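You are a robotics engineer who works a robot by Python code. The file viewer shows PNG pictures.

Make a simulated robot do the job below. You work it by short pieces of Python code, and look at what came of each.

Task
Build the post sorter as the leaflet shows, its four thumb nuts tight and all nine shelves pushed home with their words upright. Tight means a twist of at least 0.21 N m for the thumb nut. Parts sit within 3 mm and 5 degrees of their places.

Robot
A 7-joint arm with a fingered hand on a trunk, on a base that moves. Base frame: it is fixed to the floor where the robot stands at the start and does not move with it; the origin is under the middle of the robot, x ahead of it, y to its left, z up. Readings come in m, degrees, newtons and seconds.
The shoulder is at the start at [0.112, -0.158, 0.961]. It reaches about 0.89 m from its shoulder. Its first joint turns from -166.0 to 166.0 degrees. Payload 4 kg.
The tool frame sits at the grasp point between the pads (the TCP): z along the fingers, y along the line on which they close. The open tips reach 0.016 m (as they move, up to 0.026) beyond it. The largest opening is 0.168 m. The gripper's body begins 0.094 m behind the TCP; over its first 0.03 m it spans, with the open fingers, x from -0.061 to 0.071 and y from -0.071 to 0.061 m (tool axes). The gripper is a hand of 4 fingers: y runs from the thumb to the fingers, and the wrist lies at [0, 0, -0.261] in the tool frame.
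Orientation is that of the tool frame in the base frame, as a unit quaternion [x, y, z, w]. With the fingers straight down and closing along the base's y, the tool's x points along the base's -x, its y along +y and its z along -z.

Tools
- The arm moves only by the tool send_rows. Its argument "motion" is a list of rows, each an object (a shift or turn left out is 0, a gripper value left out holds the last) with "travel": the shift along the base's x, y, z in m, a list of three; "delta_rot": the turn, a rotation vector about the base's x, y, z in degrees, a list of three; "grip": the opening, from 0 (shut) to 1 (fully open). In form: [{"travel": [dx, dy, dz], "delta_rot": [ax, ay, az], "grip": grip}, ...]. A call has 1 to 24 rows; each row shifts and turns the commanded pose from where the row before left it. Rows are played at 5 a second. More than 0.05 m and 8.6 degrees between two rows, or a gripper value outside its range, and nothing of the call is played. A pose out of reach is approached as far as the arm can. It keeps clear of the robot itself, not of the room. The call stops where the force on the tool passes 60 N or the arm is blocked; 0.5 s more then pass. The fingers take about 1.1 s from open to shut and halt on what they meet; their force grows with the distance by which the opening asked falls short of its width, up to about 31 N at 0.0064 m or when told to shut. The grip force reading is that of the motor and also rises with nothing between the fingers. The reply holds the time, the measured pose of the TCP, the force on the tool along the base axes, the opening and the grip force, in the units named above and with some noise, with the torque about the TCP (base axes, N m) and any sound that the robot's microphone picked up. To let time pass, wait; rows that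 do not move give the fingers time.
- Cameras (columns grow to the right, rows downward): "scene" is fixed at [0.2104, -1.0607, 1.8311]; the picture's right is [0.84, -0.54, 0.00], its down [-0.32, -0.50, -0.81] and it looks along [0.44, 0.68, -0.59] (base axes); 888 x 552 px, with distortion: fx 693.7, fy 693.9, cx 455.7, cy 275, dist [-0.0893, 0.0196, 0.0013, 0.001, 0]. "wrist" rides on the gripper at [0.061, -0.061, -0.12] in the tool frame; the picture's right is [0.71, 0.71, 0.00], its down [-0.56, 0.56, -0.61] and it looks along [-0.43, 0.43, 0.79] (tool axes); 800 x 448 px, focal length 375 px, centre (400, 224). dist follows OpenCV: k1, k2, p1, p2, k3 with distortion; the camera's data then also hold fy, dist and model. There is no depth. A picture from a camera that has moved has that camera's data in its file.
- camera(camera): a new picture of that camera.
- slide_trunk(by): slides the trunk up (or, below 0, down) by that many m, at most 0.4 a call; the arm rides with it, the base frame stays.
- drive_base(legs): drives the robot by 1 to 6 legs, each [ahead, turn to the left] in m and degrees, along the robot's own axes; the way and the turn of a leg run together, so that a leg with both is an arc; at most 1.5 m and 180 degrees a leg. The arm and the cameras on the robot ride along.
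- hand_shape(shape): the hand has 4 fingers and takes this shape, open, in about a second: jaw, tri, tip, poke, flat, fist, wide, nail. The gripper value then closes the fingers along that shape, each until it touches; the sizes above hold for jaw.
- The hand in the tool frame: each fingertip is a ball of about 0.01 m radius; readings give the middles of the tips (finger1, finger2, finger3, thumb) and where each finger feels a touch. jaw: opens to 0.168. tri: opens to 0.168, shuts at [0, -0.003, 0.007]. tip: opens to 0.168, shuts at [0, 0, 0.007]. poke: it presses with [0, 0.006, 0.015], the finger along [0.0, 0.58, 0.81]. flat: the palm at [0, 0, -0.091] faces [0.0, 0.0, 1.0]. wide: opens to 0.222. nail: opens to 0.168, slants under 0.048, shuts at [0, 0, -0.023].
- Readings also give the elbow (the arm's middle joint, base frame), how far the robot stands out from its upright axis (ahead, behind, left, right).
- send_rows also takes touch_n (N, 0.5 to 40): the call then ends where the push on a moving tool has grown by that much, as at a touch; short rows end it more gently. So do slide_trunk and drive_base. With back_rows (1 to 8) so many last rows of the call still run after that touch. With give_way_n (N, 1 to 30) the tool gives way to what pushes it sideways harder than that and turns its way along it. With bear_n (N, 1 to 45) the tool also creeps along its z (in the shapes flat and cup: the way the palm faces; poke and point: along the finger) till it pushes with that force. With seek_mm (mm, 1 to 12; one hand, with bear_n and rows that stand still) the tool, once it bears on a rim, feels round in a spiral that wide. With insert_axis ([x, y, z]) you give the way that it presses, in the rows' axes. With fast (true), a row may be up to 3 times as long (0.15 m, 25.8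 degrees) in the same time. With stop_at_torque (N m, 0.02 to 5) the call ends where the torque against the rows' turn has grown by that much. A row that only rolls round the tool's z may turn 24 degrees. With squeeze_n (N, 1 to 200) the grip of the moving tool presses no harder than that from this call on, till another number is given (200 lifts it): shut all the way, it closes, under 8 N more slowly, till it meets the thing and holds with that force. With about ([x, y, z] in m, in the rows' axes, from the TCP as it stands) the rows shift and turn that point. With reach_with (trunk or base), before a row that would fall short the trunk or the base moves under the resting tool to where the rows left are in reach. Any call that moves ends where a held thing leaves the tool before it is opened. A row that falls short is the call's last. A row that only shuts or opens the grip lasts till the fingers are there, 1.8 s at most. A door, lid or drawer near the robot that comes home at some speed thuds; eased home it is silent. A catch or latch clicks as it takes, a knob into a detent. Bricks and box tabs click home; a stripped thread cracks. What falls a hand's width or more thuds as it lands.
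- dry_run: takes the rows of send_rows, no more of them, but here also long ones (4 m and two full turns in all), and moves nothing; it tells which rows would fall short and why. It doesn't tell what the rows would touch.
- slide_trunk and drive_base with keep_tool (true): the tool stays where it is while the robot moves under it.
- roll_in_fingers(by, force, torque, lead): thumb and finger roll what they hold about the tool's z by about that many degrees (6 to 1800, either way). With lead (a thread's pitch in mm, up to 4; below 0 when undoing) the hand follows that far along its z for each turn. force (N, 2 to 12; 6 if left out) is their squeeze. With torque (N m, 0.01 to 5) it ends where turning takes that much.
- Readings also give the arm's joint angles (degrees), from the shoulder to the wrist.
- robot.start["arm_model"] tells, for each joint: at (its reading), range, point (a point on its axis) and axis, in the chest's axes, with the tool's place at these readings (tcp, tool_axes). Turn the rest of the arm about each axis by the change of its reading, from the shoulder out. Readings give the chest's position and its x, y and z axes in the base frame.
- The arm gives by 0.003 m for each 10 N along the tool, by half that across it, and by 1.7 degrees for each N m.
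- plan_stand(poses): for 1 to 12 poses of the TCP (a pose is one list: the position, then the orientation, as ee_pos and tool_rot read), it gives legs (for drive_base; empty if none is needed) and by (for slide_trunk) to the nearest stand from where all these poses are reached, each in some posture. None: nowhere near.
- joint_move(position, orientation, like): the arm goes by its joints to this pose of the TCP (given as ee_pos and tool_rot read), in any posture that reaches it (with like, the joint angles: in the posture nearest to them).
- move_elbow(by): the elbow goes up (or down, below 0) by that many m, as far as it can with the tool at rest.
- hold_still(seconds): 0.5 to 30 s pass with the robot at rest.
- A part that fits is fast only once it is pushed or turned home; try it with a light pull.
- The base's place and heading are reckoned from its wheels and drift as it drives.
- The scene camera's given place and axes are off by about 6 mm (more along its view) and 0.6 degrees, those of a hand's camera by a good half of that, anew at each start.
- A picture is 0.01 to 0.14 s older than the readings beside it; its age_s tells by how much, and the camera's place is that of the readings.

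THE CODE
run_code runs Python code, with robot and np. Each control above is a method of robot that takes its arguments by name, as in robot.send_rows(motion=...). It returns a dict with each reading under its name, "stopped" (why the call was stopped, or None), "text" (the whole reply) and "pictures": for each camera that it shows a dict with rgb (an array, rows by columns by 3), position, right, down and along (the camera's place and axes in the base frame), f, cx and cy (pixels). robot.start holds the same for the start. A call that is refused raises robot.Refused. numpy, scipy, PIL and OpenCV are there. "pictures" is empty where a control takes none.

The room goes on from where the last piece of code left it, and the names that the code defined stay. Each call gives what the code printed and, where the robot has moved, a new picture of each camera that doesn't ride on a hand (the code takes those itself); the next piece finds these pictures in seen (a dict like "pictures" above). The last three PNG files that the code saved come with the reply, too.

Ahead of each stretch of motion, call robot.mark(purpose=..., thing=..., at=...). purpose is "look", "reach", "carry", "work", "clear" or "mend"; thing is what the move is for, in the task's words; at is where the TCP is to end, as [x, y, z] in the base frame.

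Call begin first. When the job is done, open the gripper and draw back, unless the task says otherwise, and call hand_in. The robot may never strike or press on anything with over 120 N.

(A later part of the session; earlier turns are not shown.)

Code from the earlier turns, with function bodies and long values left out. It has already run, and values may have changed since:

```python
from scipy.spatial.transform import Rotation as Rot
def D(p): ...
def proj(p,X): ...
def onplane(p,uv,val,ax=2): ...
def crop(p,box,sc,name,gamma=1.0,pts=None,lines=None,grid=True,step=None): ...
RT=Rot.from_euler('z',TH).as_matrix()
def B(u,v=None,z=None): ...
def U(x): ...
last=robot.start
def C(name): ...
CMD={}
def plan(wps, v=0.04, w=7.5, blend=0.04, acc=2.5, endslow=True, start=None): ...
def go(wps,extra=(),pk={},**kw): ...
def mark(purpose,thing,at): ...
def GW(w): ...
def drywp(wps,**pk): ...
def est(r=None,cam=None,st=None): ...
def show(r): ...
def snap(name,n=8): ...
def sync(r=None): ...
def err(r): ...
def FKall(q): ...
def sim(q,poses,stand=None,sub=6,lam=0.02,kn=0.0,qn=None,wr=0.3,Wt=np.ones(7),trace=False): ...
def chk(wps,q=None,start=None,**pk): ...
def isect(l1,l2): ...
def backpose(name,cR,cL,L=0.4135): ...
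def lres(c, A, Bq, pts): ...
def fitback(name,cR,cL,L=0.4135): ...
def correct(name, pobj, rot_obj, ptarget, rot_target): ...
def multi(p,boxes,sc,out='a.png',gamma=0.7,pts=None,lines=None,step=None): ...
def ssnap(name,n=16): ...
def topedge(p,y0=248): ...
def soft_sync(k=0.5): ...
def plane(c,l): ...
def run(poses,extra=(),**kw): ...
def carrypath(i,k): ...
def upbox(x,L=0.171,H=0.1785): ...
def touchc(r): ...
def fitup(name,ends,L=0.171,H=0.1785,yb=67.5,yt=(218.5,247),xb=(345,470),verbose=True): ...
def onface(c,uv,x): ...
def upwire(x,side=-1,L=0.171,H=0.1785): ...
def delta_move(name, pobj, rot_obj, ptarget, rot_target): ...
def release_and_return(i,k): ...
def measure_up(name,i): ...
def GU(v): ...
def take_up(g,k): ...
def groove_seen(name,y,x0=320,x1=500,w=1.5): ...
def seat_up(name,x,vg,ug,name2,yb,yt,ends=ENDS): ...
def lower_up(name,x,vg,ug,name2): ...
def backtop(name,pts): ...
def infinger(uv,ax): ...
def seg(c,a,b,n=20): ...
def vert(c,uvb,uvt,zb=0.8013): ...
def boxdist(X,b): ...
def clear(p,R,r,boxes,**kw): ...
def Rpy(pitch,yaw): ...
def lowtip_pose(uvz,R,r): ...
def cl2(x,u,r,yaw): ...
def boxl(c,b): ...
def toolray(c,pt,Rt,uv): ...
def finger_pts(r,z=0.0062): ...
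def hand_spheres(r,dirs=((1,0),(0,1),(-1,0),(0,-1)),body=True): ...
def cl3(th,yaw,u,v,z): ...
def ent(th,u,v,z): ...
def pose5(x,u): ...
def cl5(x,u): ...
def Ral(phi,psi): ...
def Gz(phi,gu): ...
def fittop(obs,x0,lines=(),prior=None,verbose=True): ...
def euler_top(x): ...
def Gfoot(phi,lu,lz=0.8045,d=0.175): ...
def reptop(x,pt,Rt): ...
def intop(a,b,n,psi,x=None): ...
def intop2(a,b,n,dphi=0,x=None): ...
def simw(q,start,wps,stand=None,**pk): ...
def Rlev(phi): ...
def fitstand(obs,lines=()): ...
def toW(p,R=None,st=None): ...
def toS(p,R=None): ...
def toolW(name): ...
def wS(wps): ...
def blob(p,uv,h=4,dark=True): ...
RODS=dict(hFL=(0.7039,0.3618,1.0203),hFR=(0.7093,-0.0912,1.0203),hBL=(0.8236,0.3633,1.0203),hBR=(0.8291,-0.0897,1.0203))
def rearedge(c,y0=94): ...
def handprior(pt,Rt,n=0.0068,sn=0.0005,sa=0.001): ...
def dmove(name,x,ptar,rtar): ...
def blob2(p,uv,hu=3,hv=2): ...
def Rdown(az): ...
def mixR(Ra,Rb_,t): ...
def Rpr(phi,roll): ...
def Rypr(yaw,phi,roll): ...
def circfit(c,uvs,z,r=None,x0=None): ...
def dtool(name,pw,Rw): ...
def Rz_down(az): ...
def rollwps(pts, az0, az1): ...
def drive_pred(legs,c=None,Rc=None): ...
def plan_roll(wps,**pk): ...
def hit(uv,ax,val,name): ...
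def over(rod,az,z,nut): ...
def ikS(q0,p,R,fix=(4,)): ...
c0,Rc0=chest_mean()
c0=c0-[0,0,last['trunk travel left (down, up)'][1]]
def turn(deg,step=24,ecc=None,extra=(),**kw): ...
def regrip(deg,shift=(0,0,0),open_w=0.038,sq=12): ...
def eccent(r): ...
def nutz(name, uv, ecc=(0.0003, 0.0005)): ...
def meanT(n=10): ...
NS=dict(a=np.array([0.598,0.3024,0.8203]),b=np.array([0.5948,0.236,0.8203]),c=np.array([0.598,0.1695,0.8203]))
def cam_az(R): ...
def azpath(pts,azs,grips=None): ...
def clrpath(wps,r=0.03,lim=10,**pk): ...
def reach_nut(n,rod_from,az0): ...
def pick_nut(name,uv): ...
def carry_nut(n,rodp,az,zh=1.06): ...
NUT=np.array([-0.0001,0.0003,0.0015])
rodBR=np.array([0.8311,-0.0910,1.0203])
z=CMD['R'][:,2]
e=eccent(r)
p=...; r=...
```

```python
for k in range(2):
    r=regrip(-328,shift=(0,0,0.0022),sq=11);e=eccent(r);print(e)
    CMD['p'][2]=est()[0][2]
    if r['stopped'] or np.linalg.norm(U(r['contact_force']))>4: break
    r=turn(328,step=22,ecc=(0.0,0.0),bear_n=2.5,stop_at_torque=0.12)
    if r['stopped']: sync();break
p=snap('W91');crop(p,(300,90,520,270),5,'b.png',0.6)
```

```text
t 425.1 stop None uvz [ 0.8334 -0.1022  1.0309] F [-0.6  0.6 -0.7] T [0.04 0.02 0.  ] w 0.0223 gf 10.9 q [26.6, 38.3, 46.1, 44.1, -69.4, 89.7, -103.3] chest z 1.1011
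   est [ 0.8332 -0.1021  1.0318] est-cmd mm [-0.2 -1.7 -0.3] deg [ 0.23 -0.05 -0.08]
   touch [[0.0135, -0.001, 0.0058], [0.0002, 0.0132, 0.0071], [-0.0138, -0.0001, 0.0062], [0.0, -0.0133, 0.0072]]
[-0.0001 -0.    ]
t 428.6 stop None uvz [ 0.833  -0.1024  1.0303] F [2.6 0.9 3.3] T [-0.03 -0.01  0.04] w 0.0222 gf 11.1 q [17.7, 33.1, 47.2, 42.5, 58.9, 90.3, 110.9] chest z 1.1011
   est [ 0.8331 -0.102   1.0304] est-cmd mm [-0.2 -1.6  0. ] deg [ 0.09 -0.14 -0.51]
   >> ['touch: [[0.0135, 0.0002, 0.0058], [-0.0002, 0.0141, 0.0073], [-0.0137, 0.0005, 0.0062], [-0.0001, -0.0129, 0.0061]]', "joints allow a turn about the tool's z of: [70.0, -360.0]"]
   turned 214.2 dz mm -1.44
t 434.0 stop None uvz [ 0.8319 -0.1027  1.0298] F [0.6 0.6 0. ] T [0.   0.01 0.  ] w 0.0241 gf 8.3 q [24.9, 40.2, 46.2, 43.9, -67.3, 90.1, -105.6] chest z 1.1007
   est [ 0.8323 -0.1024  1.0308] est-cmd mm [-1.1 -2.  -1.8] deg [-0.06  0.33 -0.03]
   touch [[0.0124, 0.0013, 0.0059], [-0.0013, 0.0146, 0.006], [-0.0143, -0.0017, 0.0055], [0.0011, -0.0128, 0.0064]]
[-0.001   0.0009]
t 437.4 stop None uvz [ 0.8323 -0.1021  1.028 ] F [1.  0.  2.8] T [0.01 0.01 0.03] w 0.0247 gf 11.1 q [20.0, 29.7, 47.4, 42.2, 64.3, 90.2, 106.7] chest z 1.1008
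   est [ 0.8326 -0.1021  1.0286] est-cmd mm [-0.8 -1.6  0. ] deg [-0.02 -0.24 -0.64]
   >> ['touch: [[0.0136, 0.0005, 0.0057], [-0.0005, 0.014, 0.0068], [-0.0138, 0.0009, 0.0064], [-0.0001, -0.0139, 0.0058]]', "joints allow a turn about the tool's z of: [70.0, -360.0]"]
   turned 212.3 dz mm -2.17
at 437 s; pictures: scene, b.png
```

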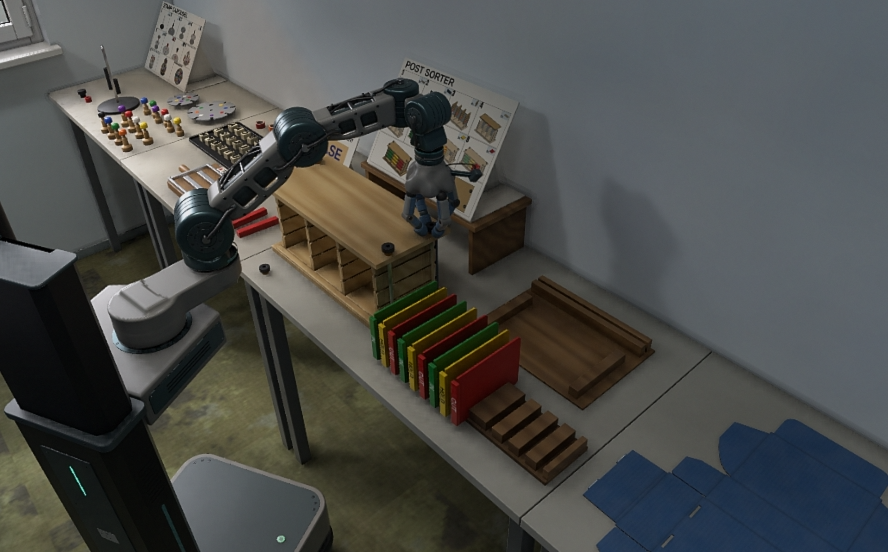

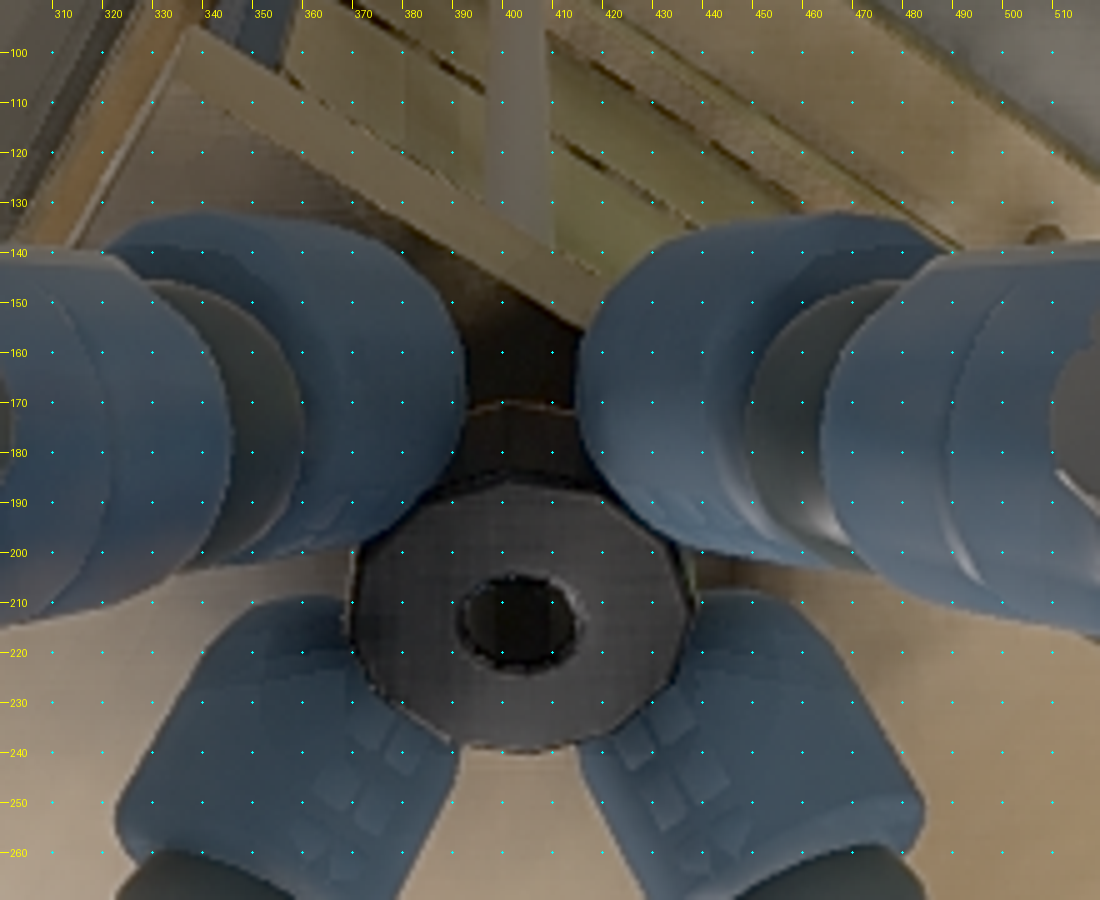

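```python
r=regrip(-328,shift=(0,0,0.002),sq=15);e=eccent(r);print(e)
CMD['p'][2]=est()[0][2]
r=turn(328,step=15,ecc=(0.0,0.0),bear_n=2.5,stop_at_torque=0.12)
if r['stopped']: sync()
p=snap('W92');crop(p,(300,90,520,270),5,'b.png',0.6)
```

```text
t 442.8 stop None uvz [ 0.8322 -0.1012  1.0297] F [ 0.2 -0.4  0.8] T [0.03 0.01 0.08] w 0.0243 gf 10.6 q [24.1, 41.3, 46.5, 43.6, -67.8, 90.0, -105.5] chest z 1.1012
   est [ 0.8321 -0.1015  1.0295] est-cmd mm [-1.3 -1.1 -1.2] deg [0.06 0.2  0.02]
   touch [[0.013, 0.0012, 0.006], [-0.0014, 0.0122, 0.0055], [-0.0142, -0.0009, 0.0052], [0.001, -0.0143, 0.006]]
[-0.0006 -0.001 ]
t 446.1 stop stopped in row 14: the torque grew by the amount asked; the commanded pose is now the measured one uvz [ 0.832  -0.1007  1.0284] F [ 2.  -0.2  0.8] T [-0.03 -0.01 -0.15] w 0.0252 gf 15.2 q [3.1, 56.3, 48.0, 41.2, 15.7, 90.6, 4.1] chest z 1.1012
   est [ 0.8326 -0.1009  1.0288] est-cmd mm [-0.8 -0.5  0. ] deg [  0.2   -0.17 -77.49]
   >> ['touch: [[0.0129, 0.0002, 0.0062], [-0.0004, 0.0133, 0.0065], [-0.0137, 0.0, 0.0056], [-0.0002, -0.0143, 0.0051]]', "joints allow a turn about the tool's z of: [210.0, -270.0]", 'stopped in row 14: the torque grew by the amount asked; the commanded pose is now the measured one']
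   turned 109.6 dz mm -0.71
at 446 s; pictures: scene, b.png
```

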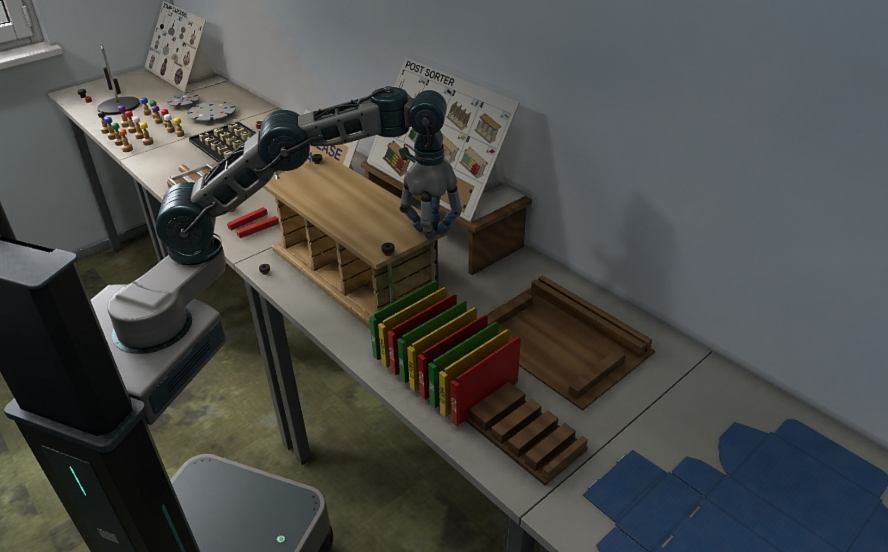

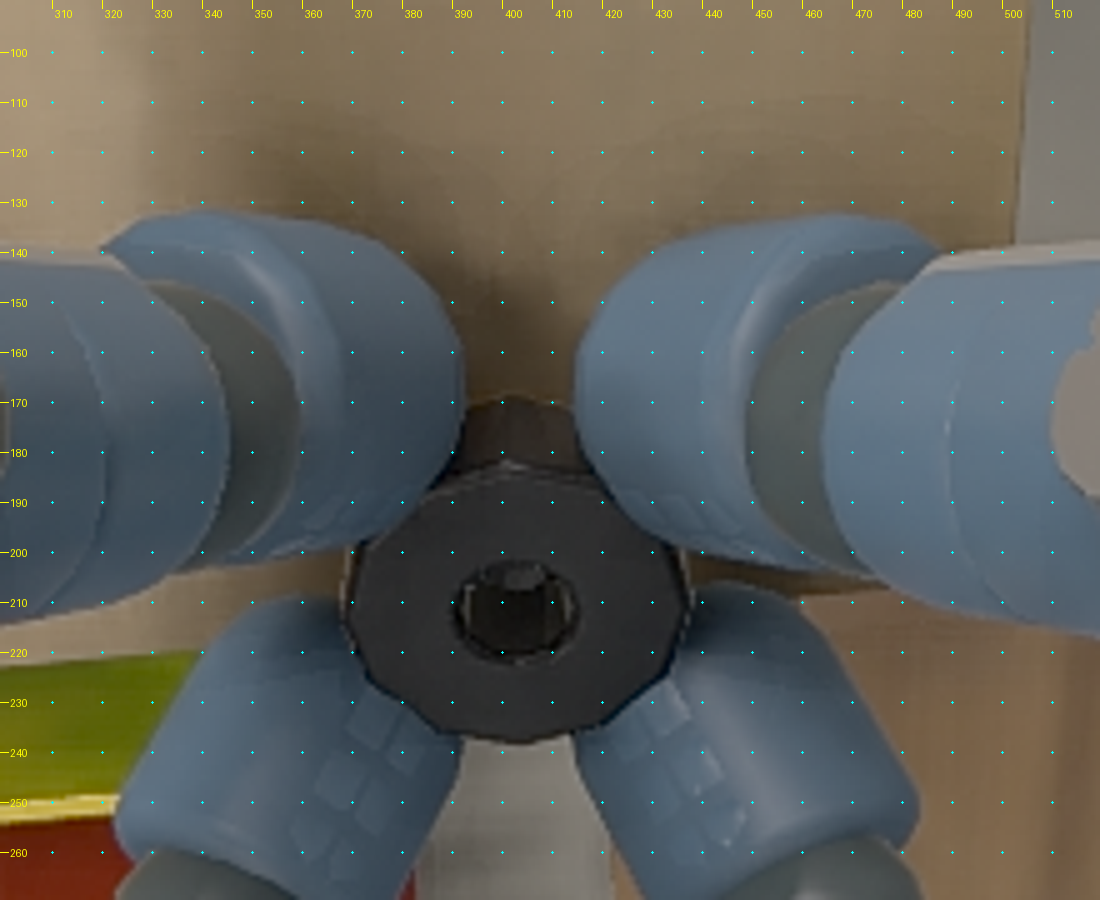

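```python
r=turn(14,step=2.8,extra=[{},{}],stop_at_torque=0.52,squeeze_n=18)
if r['stopped']: sync()
p=snap('W93');crop(p,(300,90,520,270),5,'b.png',0.6)
```

```text
t 448.8 stop None uvz [ 0.8319 -0.1008  1.0285] F [ 2.3 -0.9  0.6] T [-0.02  0.    0.43] w 0.0249 gf 17.7 q [4.1, 54.3, 47.4, 42.3, 21.5, 89.9, 12.0] chest z 1.1012
   est [ 0.8322 -0.1014  1.0287] est-cmd mm [-0.4 -0.5 -0.1] deg [-0.21 -0.03  1.37]
   >> ['mean force: [2.26, -1.6, 0.76]', 'touch: [[0.0134, 0.0006, 0.0059], [-0.0008, 0.0142, 0.0058], [-0.0137, -0.0018, 0.0059], [0.0007, -0.0139, 0.0061]]', "joints allow a turn about the tool's z of: [200.0, -290.0]"]
   turned 7.9 dz mm -0.08
at 449 s; pictures: scene, b.png
```

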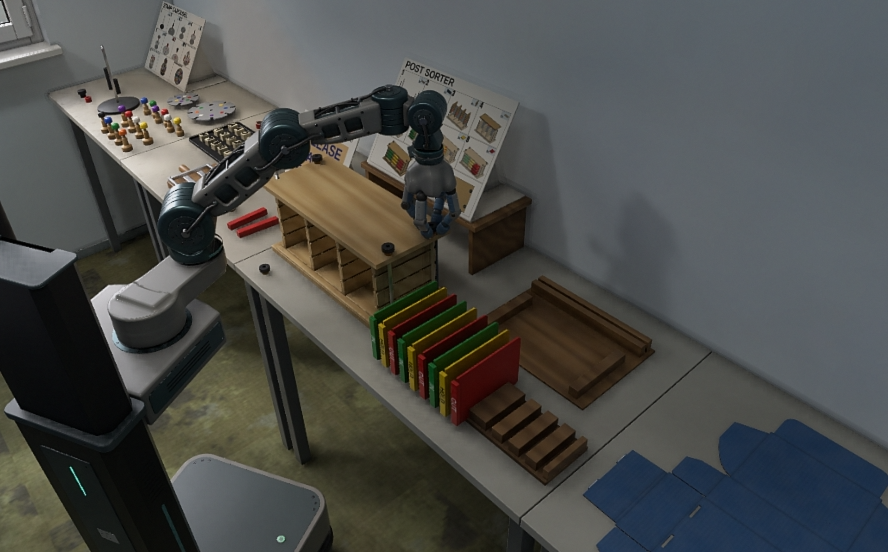

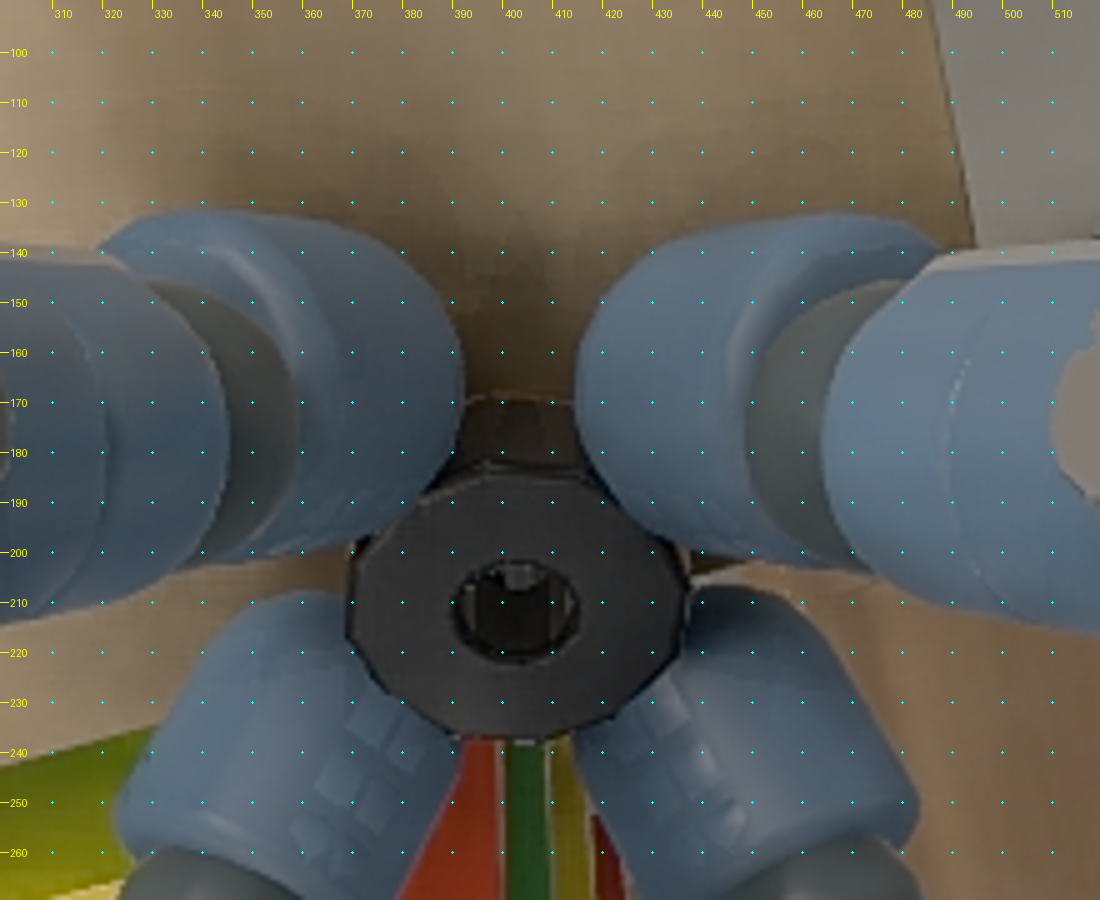

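```python
az0=cam_az(toW(CMD['p'],CMD['R'])[1]);print(az0)
wps=reach_nut(NS['a'],rodBR,az0)
q=chk(wps);drywp(wps);clrpath(wps,r=0.032,lim=12)
ps=plan(wps);tr=sim(last['joint angles'],ps,lam=0.005,trace=True,sub=4);print(tr[::2].round(0)[:30])
```

```text
70.92554458967189
rows 19 end [-124.  131.   90.    2.   73.   90.   -7.] err 0.0105 
  min [-130.   49.   41.    2.   21.   90.   -9.] max [  8. 135.  90.  49.  77.  90.  14.]
every row is in reach
[[   8.   49.   44.   46.   21.   90.   14.]
 [  -7.   64.   41.   49.   24.   90.    9.]
 [ -31.   85.   41.   49.   30.   90.    3.]
 [ -53.  101.   41.   49.   38.   90.   -1.]
 [ -76.  114.   41.   49.   46.   90.   -3.]
 [ -96.  122.   42.   48.   56.   90.   -5.]
 [-114.  128.   50.   40.   67.   90.   -6.]
 [-126.  132.   65.   25.   75.   90.   -7.]
 [-130.  135.   82.    8.   77.   90.   -9.]
 [-124.  131.   90.    2.   73.   90.   -7.]]
at 449 s; pictures: scene
```

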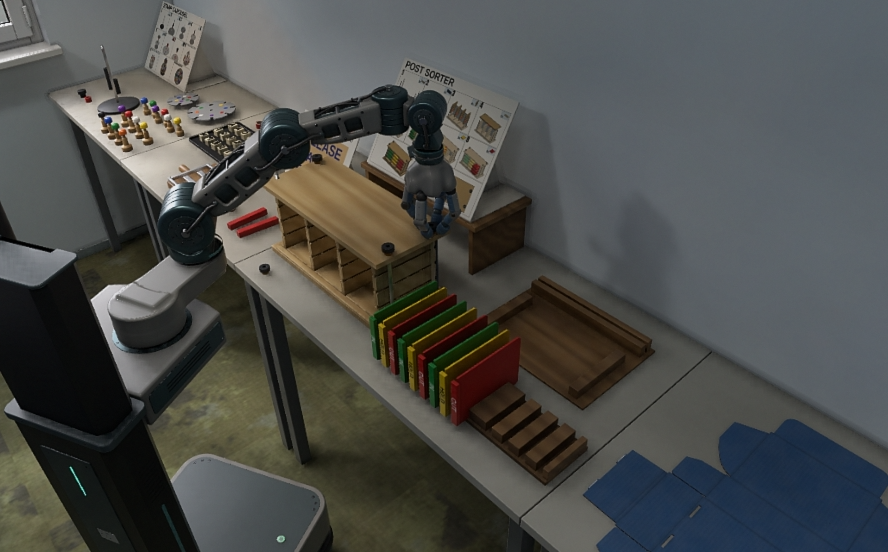

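```python
def jpath(q0,q1,n=11):
    out=[]
    for t in np.linspace(0,1,n):
        q=np.array(q0)+(np.array(q1)-np.array(q0))*t;p,R,_,pts=FKall(q);out.append((Rc0@p+c0,Rc0@R,pts@Rc0.T+c0))
    return out
print(c0,last['chest position'])
pu=np.r_[CMD['p'][:2],1.058]
q0=sim(last['joint angles'],plan([(pu,None)]),lam=0.005,trace=True,sub=4)[-1];print(q0.round(1))
pm,Rm=toS(np.array([0.59,0.27,1.055]),Rdown(90.6))
for qq in ([-5,50,-10,120,0,65,40],[10,40,-10,120,0,65,40],[-15,60,-10,120,0,65,40]):
    q1,e=ikS(qq,pm,Rm,fix=(0,4));print(q1.round(1),e)
    for p_,R_,pts in jpath(q0,q1,9): print('   ',p_.round(3),R_[:,2].round(2),round(cam_az(R_)))
```

```text
[0.2092 0.0752 1.1048] [0.1937, 0.1073, 1.1012]
[13.4 43.3 39.9 49.4 19.1 90.5 17.5]
[ -5.   14.6 -25.3 130.7   0.   74.6  64. ] 4.51948582424261e-05
    [ 0.833 -0.101  1.062] [ 0.01 -0.   -1.  ] 70
    [ 0.831 -0.041  1.078] [-0.   -0.01 -1.  ] 73
    [0.819 0.018 1.089] [-0.   -0.02 -1.  ] 75
    [0.797 0.074 1.097] [-0.   -0.02 -1.  ] 78
    [0.767 0.125 1.099] [-0.   -0.02 -1.  ] 80
    [0.731 0.17  1.096] [ 0.   -0.02 -1.  ] 83
    [0.689 0.208 1.087] [ 0.   -0.02 -1.  ] 85
    [0.643 0.239 1.074] [ 0.   -0.01 -1.  ] 87
    [0.596 0.262 1.055] [ 0. -0. -1.] 90
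[ 10.  -12.5 -25.5 130.8   0.   74.6  76. ] 3.73403328159638e-05
    [ 0.833 -0.101  1.062] [ 0.01 -0.   -1.  ] 70
    [ 0.837 -0.035  1.078] [-0.   -0.01 -1.  ] 73
    [0.829 0.029 1.09 ] [-0.   -0.02 -1.  ] 75
    [0.808 0.089 1.097] [-0.   -0.02 -1.  ] 78
    [0.778 0.142 1.099] [ 0.   -0.02 -1.  ] 80
    [0.739 0.187 1.096] [ 0.   -0.02 -1.  ] 83
    [0.694 0.222 1.088] [ 0.01 -0.02 -1.  ] 85
    [0.645 0.247 1.074] [ 0.   -0.01 -1.  ] 87
    [0.596 0.262 1.055] [ 0. -0. -1.] 90
[-15.   31.8 -22.6 128.7   0.   73.9  56.8] 4.9243502265065926e-05
    [ 0.833 -0.101  1.062] [ 0.01 -0.   -1.  ] 70
    [ 0.828 -0.045  1.076] [-0.   -0.01 -1.  ] 73
    [0.814 0.011 1.087] [-0.   -0.02 -1.  ] 75
    [0.792 0.064 1.093] [-0.   -0.02 -1.  ] 78
    [0.763 0.114 1.095] [-0.   -0.02 -1.  ] 80
    [0.728 0.16  1.093] [-0.   -0.02 -1.  ] 83
    [0.687 0.2   1.085] [ 0.   -0.02 -1.  ] 85
    [0.643 0.234 1.072] [ 0.   -0.01 -1.  ] 87
    [0.596 0.262 1.055] [ 0. -0. -1.] 90
at 449 s; pictures: none, as the robot has not moved
```

```python
q1,e=ikS([-20,40,-20,127,0,73,54],pm,Rm,fix=(0,4));print(q1.round(1),e)
mark('clear','thumb nut',pu)
r=robot.send_rows(motion=[{'grip':GW(0.044)}]);show(r);CMD['g']=GW(0.044);print(r['fingertips'])
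r=go([(pu,None)],pk=dict(v=0.02,acc=1.0))
n=NS['a']
mark('reach','thumb nut',toS(np.r_[n[:2],0.841]))
r=robot.joint_move(position=B(pm).tolist(),orientation=Rot.from_matrix(RT@Rm).as_quat().tolist(),like=q1.tolist());show(r);sync();CMD['p'],CMD['R']=pm,Rm;err(r)
wps=azpath([(0.581,n[1],0.96),(0.583,n[1],0.865),(n[0]-0.001,n[1],0.841)],[90.6]*3)
q=chk(wps);drywp(wps);clrpath(wps,r=0.032,lim=12)
```

```text
[-20.   39.8 -20.6 127.2   0.   73.4  53.7] 5.0788391308245086e-05
t 449.8 stop None uvz [ 0.8325 -0.1012  1.0282] F [-0.3  0.7 -0.8] T [ 0.   -0.04 -0.01] w 0.0458 gf 0.1 q [3.9, 54.4, 47.5, 42.1, 21.9, 90.0, 12.4] chest z 1.1012
[[0.0314, 0.0004, 0.0058], [0.0, 0.0319, 0.0061], [-0.0312, -0.0002, 0.0068], [0.0, -0.0313, 0.0055]]
t 450.9 stop None uvz [ 0.8329 -0.1013  1.0581] F [-0.3 -0.4 -0.5] T [ 0.02 -0.02  0.01] w 0.0453 gf 0.0 q [14.6, 41.7, 39.0, 50.8, 19.3, 89.8, 17.1] chest z 1.1012
   est [ 0.8328 -0.1016  1.0583] est-cmd mm [ 0.2 -0.7  0.3] deg [-0.28  0.03  0.55]
   >> ["joints allow a turn about the tool's z of: [180.0, -270.0]"]
t 453.4 stop None uvz [0.5957 0.2614 1.0557] F [0.2 0.9 0.1] T [ 0.02 -0.02  0.01] w 0.0453 gf 0.1 q [-20.0, 39.6, -20.8, 126.5, 0.1, 74.2, 54.0] chest z 1.1011
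   est [0.5956 0.2619 1.0555] est-cmd mm [0.  0.1 0.5] deg [-0.04 -0.12 -0.13]
rows 8 end [-22.  36.  13. 143.  -0.  24.  60.] err 0.0 
  min [-24.  36. -20. 128.  -0.  24.  55.] max [-20.  40.  13. 145.  -0.  72.  60.]
every row is in reach
at 453 s; pictures: scene
```

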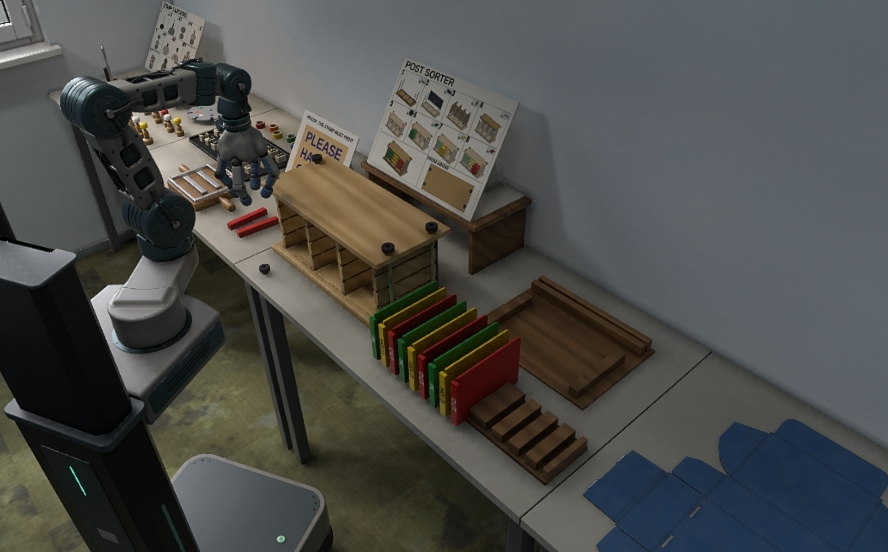

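```python
r=go(wps)
p=snap('W94');c=C('W94')
crop(p,(320,120,500,270),6,'b.png',0.6,pts=[proj(c,np.r_[n[:2],0.8203])]);print(proj(c,np.r_[n[:2],0.8203]))
```

```text
t 455.4 stop None uvz [0.602  0.2923 0.8396] F [0.3 1.  0.2] T [-0.01  0.01  0.  ] w 0.0454 gf 0.1 q [-33.1, 52.5, 16.2, 137.9, -0.1, 26.0, 54.4] chest z 1.1014
   est [0.6021 0.2918 0.8399] est-cmd mm [-1.  -2.3 -1.1] deg [ 0.07  0.13 -0.21]
   >> ["joints allow a turn about the tool's z of: [120.0, -240.0]"]
[408.2436 179.2559]
at 455 s; pictures: scene, b.png
```

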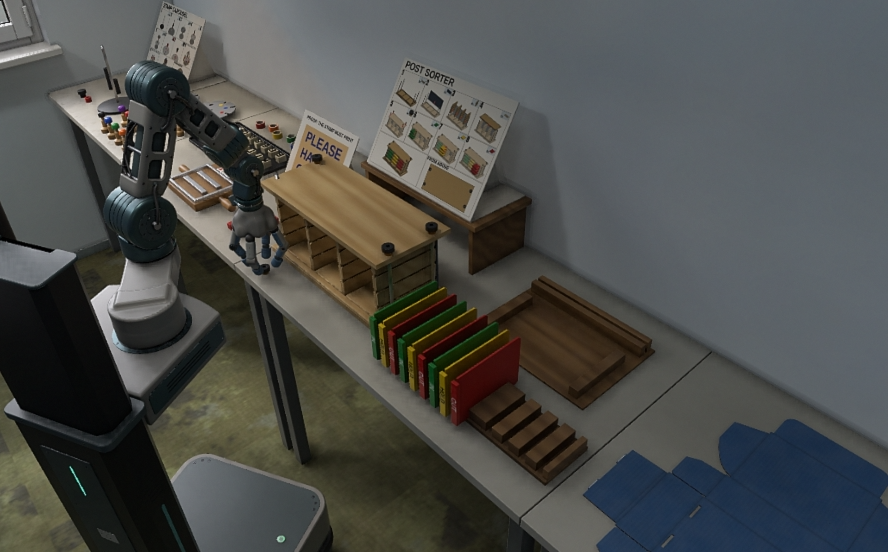

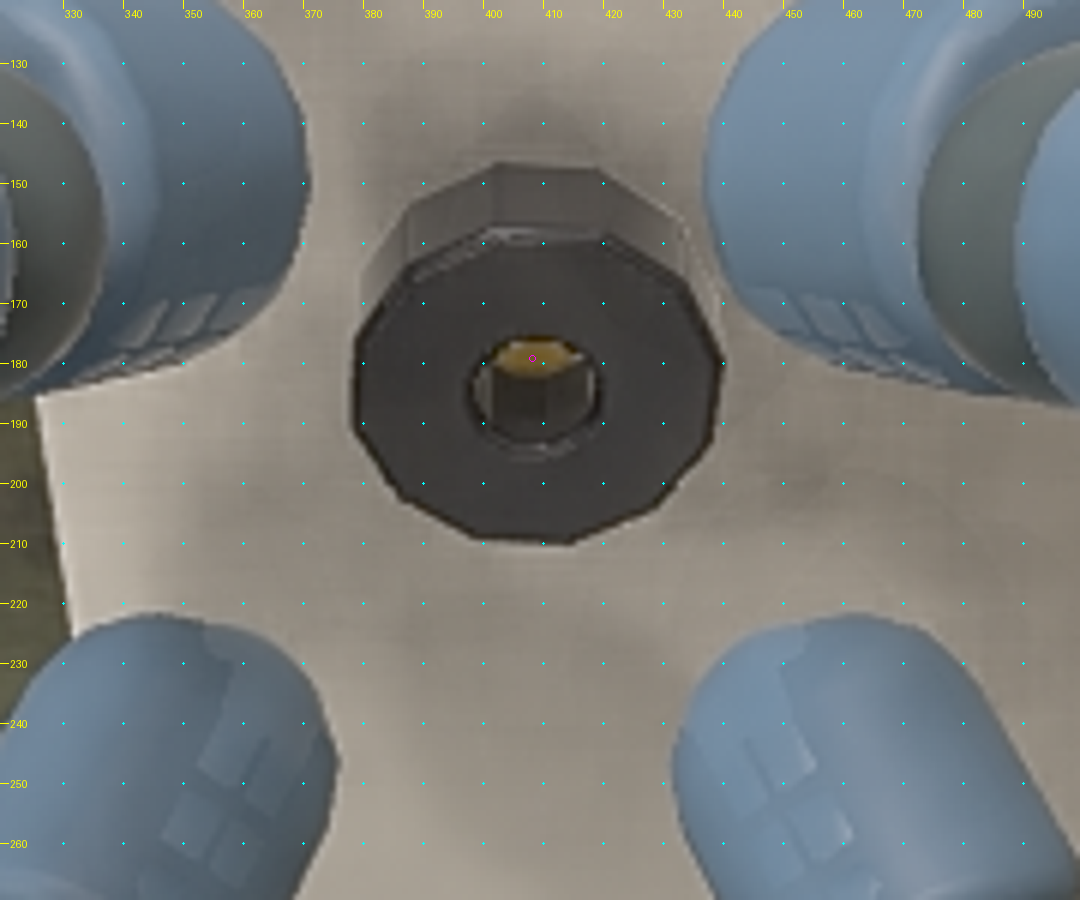

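```python
n=pick_nut('W94',(408.7,185.0))
rodFL=np.array(RODS['hFL'])
for az in (315,325):
    wps=carry_nut(n,rodFL,az,zh=1.058);q=chk(wps,w=8.3);drywp(wps,w=8.3)
clrpath(wps,r=0.021,lim=12)
```

```text
nut [0.5983 0.2995 0.8203]
t 456.8 stop None uvz [0.6066 0.2927 0.8233] F [0.1 0.7 0.4] T [ 0.01 -0.01  0.01] w 0.0376 gf 0.1 q [-32.8, 51.9, 20.0, 137.2, 0.0, 22.8, 54.1] chest z 1.1014
   est [0.606  0.2925 0.8239] est-cmd mm [ 0.8 -1.2  0.7] deg [0.05 0.12 0.13]
   >> ["joints allow a turn about the tool's z of: [120.0, -250.0]"]
t 458.1 stop None uvz [0.6063 0.2925 0.8233] F [ 0.3  0.1 -0.3] T [ 0.    0.03 -0.01] w 0.0225 gf 9.8 q [-32.8, 51.9, 20.0, 137.2, 0.0, 22.8, 54.1] chest z 1.1014
   est [0.6059 0.2925 0.8239] est-cmd mm [ 0.6 -1.2  0.6] deg [0.05 0.12 0.13]
[[0.013, 0.0006, 0.0071], [-0.0002, 0.0134, 0.0069], [-0.014, -0.0011, 0.007], [0.0011, -0.013, 0.006]]
rows 30 end [  -2.    3.    6.   99.    0.   75. -151.] err 0.0 
  min [ -33.    3.  -16.   99.   -0.   25. -151.] max [ -2.  52.  17. 141.   0.  75.  54.]
every row is in reach
rows 31 end [  -1.    1.    6.   99.    0.   75. -161.] err 0.0 
  min [ -33.    1.  -16.   99.   -0.   25. -161.] max [ -1.  52.  17. 141.   0.  75.  54.]
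every row is in reach
at 458 s; pictures: scene
```

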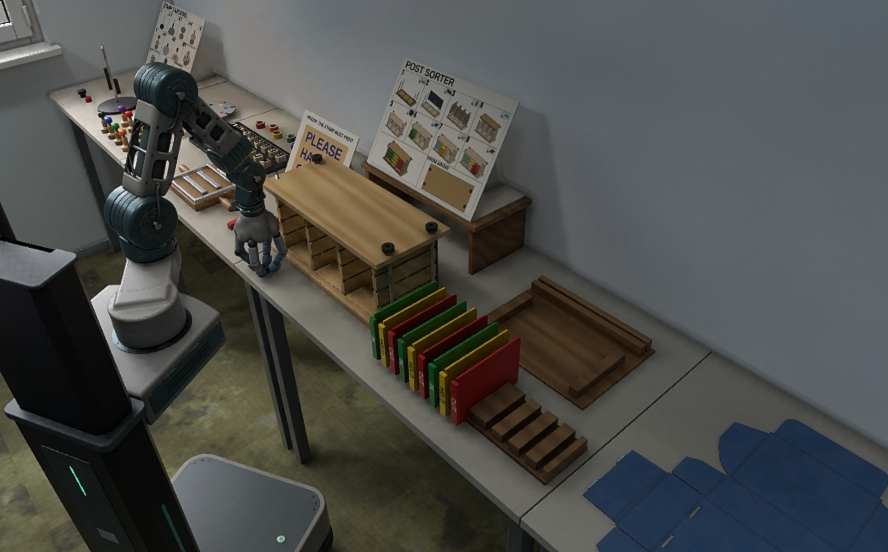

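```python
wps=carry_nut(n,rodFL-0.004*np.array([0.82,-0.57,0]),325,zh=1.056)
mark('carry','thumb nut',wps[-1][0])
r=go(wps,pk=dict(w=8.3))
p=snap('W95');c=C('W95')
crop(p,(340,120,480,260),6,'b.png',0.6,pts=[proj(c,rodFL)]);print(proj(c,rodFL))
crop(p,(380,130,430,180),16,'a.png',0.6,step=5)
```

```text
t 465.3 stop None uvz [0.7078 0.3555 1.0559] F [-0.2  0.1  1. ] T [ 0.    0.01 -0.01] w 0.0234 gf 9.7 q [-9.1, 12.1, 6.0, 99.4, -0.1, 74.6, -163.7] chest z 1.1017
   est [0.7081 0.355  1.0559] est-cmd mm [ 0.7  0.6 -0.1] deg [-0.03  0.05 -0.01]
   >> ['touch: [[0.0128, 0.0017, 0.0063], [-0.0008, 0.0134, 0.0053], [-0.0145, -0.001, 0.0073], [0.0012, -0.0128, 0.0063]]', "joints allow a turn about the tool's z of: [350.0, -10.0]"]
[404.3709 158.6121]
at 465 s; pictures: scene, b.png, a.png
```

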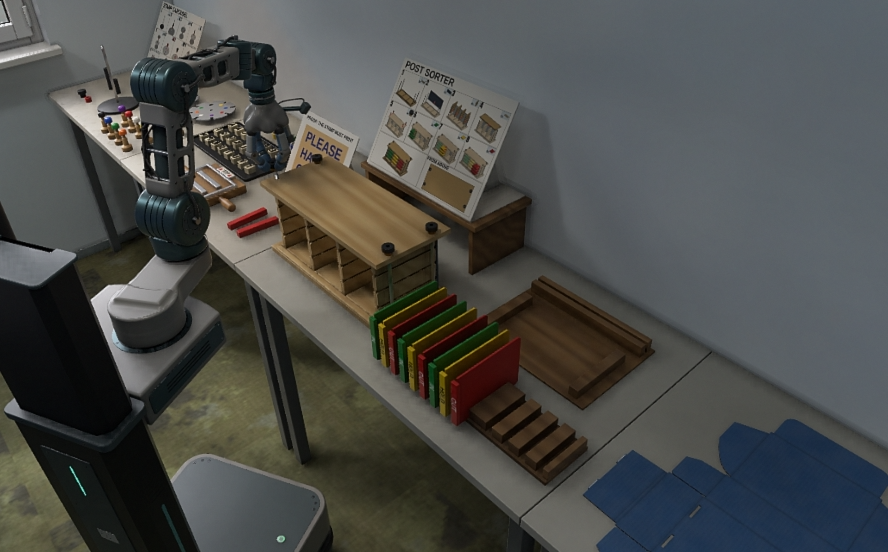

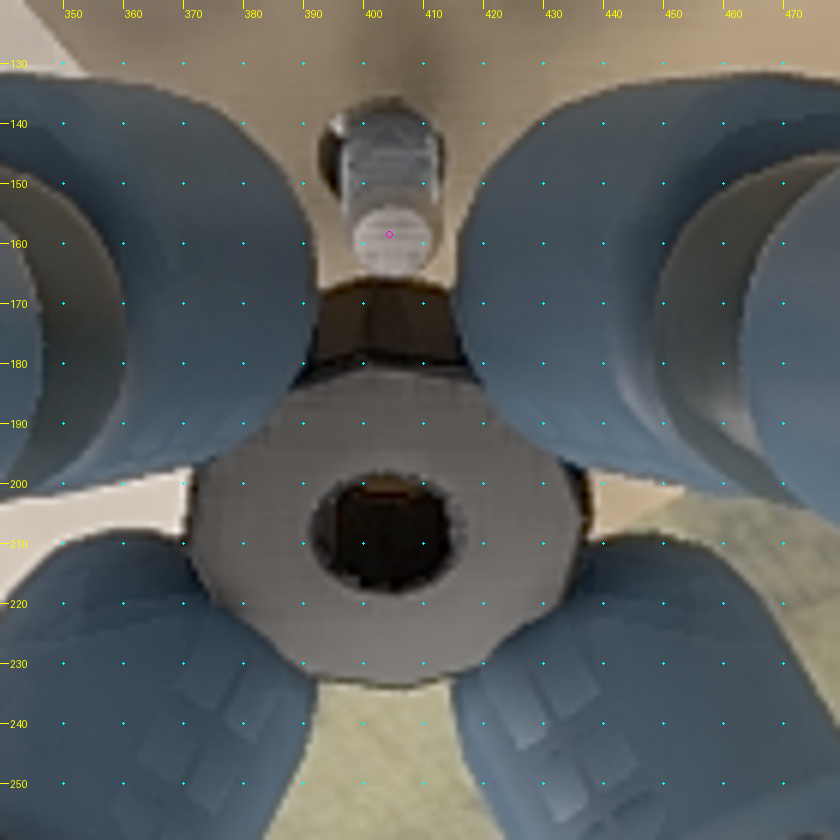

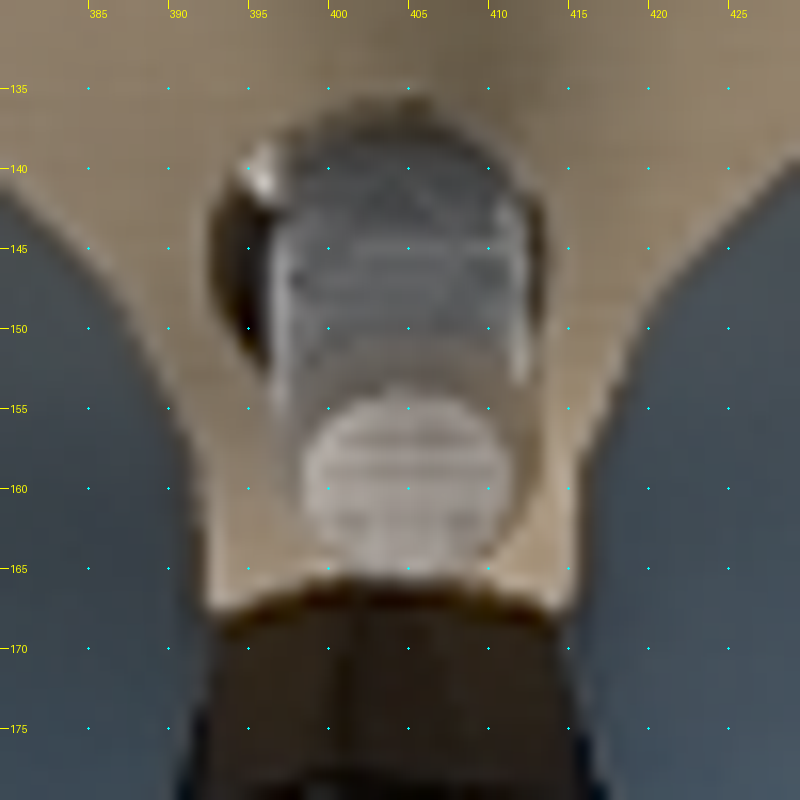

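```python
rodFL=onplane(c,(404.9,160.0),1.0203);print(rodFL,hit((404,208.3),2,0.0018,'W95'))
NUT=np.array([-0.0001,0.0001,0.0018])
pw,Rw=over(rodFL,325,1.047,NUT);pa,Ra=dtool('W95',pw,Rw)
pw,Rw=over(rodFL,325,1.0365,NUT);pb,Rb=dtool('W95',pw,Rw)
mark('carry','thumb nut',pb)
r=go([(pa,Ra),(pb,Rb)],pk=dict(v=0.004,acc=1.0,blend=0.002),touch_n=2.5)
p=snap('W96');crop(p,(340,120,480,260),6,'b.png',0.6)
```

```text
[0.7032 0.362  1.0203] [-0.0001  0.0001  0.0018]
t 466.8 stop None uvz [0.7127 0.351  1.0363] F [ 1.7  0.3 -1.3] T [ 0.   -0.05 -0.01] w 0.0235 gf 10.0 q [-8.7, 12.2, 7.1, 102.0, -0.1, 71.0, -164.1] chest z 1.1017
   est [0.7119 0.3513 1.0363] est-cmd mm [ 2.3 -0.6 -0.3] deg [-0.03  0.13 -0.21]
   >> ['touch: [[0.0126, 0.0013, 0.0064], [-0.001, 0.0144, 0.0056], [-0.0133, 0.0001, 0.0057], [0.0012, -0.0133, 0.0058]]', "joints allow a turn about the tool's z of: [350.0, -10.0]"]
at 467 s; pictures: scene, b.png
```

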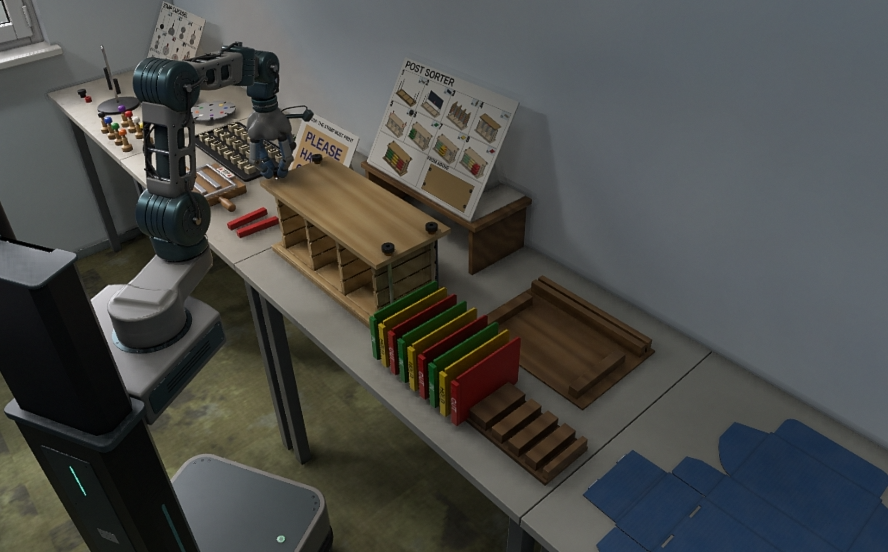

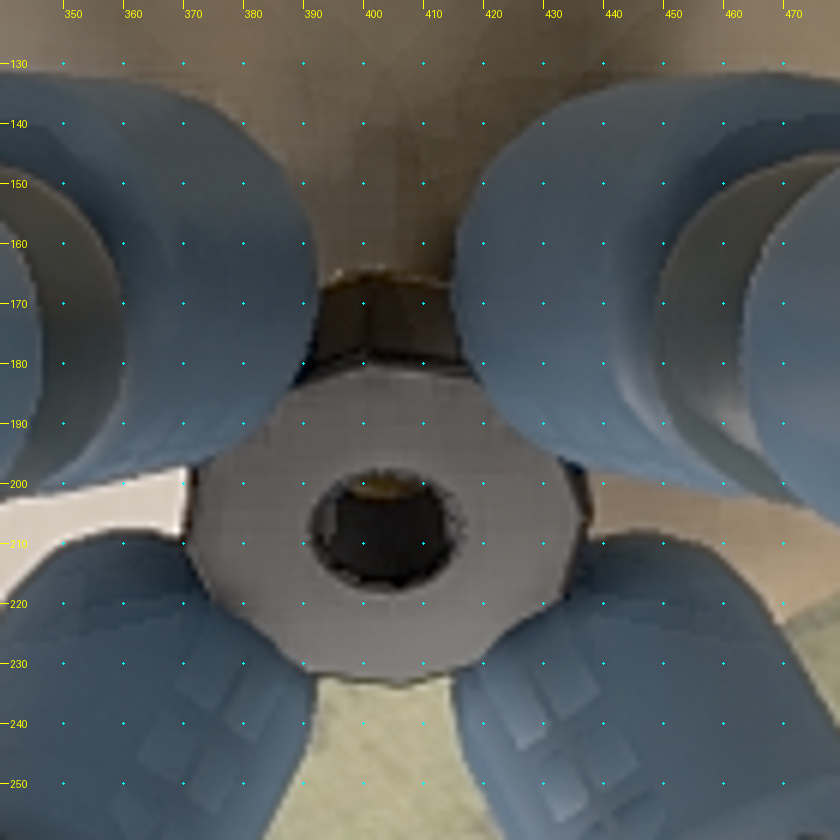

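```python
mark('work','thumb nut',CMD['p']-[0,0,0.007])
r=turn(326,step=22,ecc=NUT,bear_n=3,stop_at_torque=0.12,squeeze_n=11)
if r['stopped']: sync()
p=snap('W97');crop(p,(300,90,520,270),5,'b.png',0.6)
```

```text
t 470.4 stop None uvz [0.71   0.3514 1.0361] F [2.4 1.7 3.1] T [ 0.01 -0.    0.04] w 0.023 gf 11.0 q [-38.1, 52.6, 16.5, 89.9, -0.3, 73.2, 151.1] chest z 1.1017
   est [0.711  0.3517 1.0355] est-cmd mm [ 1.4 -0.3  0. ] deg [ 0.11 -0.26 -0.22]
   >> ['touch: [[0.0122, 0.0003, 0.0067], [-0.0014, 0.0145, 0.0053], [-0.014, -0.0022, 0.0065], [0.0001, -0.0129, 0.0059]]', "joints allow a turn about the tool's z of: [20.0, -340.0]"]
   turned 315.2 dz mm -0.78
at 470 s; pictures: scene, b.png
```

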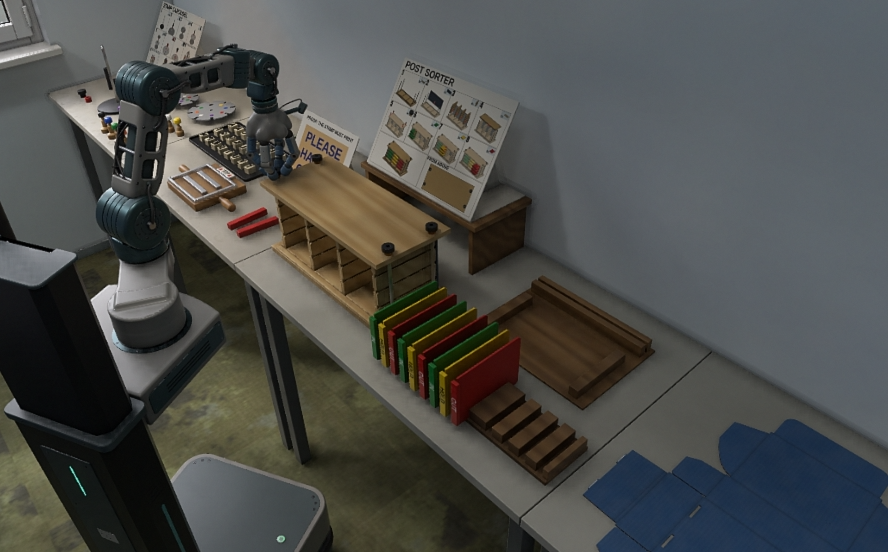

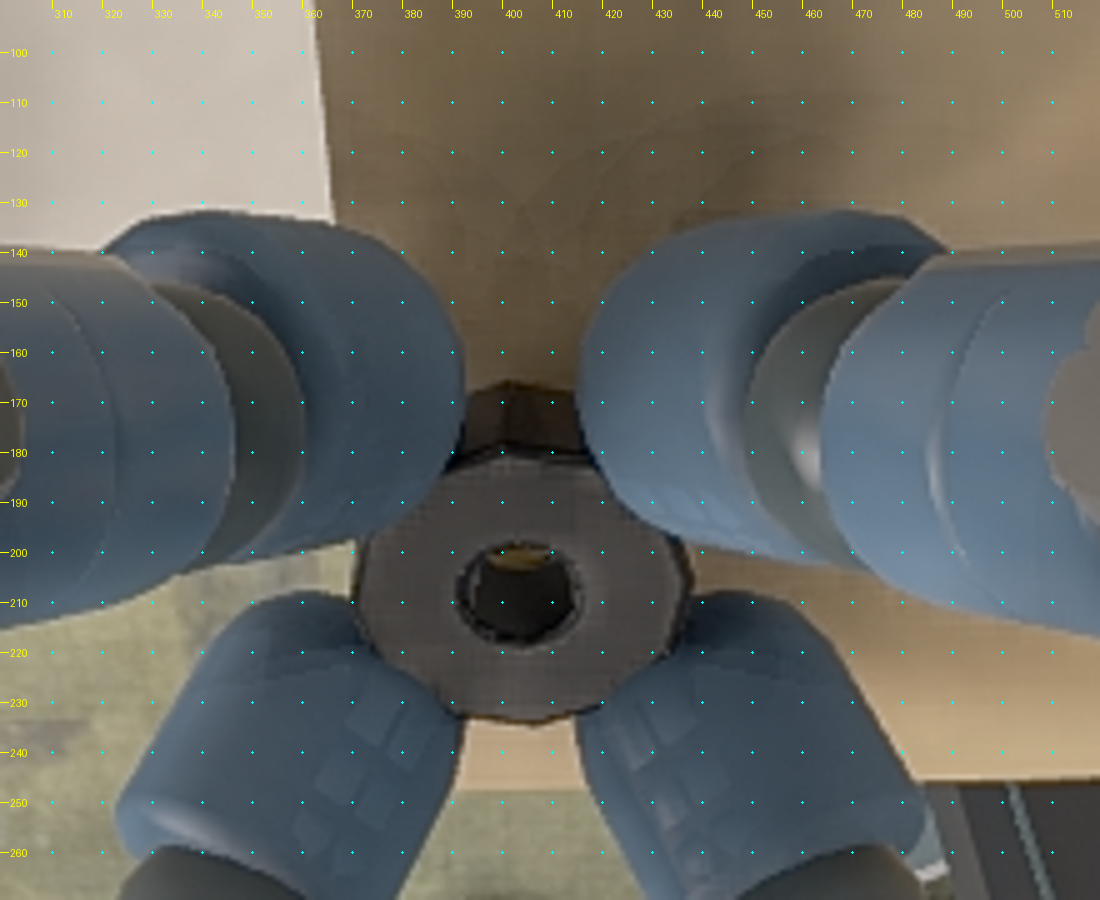

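```python
r=regrip(-326,shift=(0.0008,0.0003,0.0003),sq=11);e=eccent(r);print(e)
CMD['p'][2]=est()[0][2]
if not r['stopped'] and np.linalg.norm(U(r['contact_force']))<4:
    r=turn(328,step=22,ecc=(0.0,0.0001),bear_n=2.5,stop_at_torque=0.12)
    if r['stopped']: sync()
p=snap('W98');crop(p,(300,90,520,270),5,'b.png',0.6)
```

```text
t 475.7 stop None uvz [0.7118 0.3511 1.0339] F [-0.1  0.1 -0.1] T [-0.    0.04  0.07] w 0.0239 gf 10.8 q [-1.2, 1.2, 6.6, 103.3, -0.1, 69.8, -160.7] chest z 1.1017
   est [0.7122 0.3516 1.0334] est-cmd mm [ 1.9 -0.7 -2.5] deg [ 0.06 -0.13 -0.08]
   touch [[0.0141, 0.0008, 0.0063], [-0.0007, 0.0147, 0.0054], [-0.0146, -0.0011, 0.0064], [0.0014, -0.0128, 0.0062]]
[-0.0003  0.0009]
t 479.2 stop None uvz [0.7117 0.3524 1.0314] F [-1.2  2.2  3.2] T [0.03 0.04 0.04] w 0.0241 gf 10.9 q [-34.9, 48.8, 15.8, 91.7, -0.8, 72.7, 154.4] chest z 1.1018
   est [0.712  0.3519 1.0312] est-cmd mm [ 1.7 -0.5  0. ] deg [ 0.17  0.28 -0.36]
   >> ['touch: [[0.0135, 0.0008, 0.0055], [-0.0004, 0.0143, 0.0064], [-0.0144, -0.001, 0.0059], [0.0015, -0.0124, 0.0059]]', "joints allow a turn about the tool's z of: [20.0, -340.0]"]
   turned 315.1 dz mm -2.18
at 479 s; pictures: scene, b.png
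```

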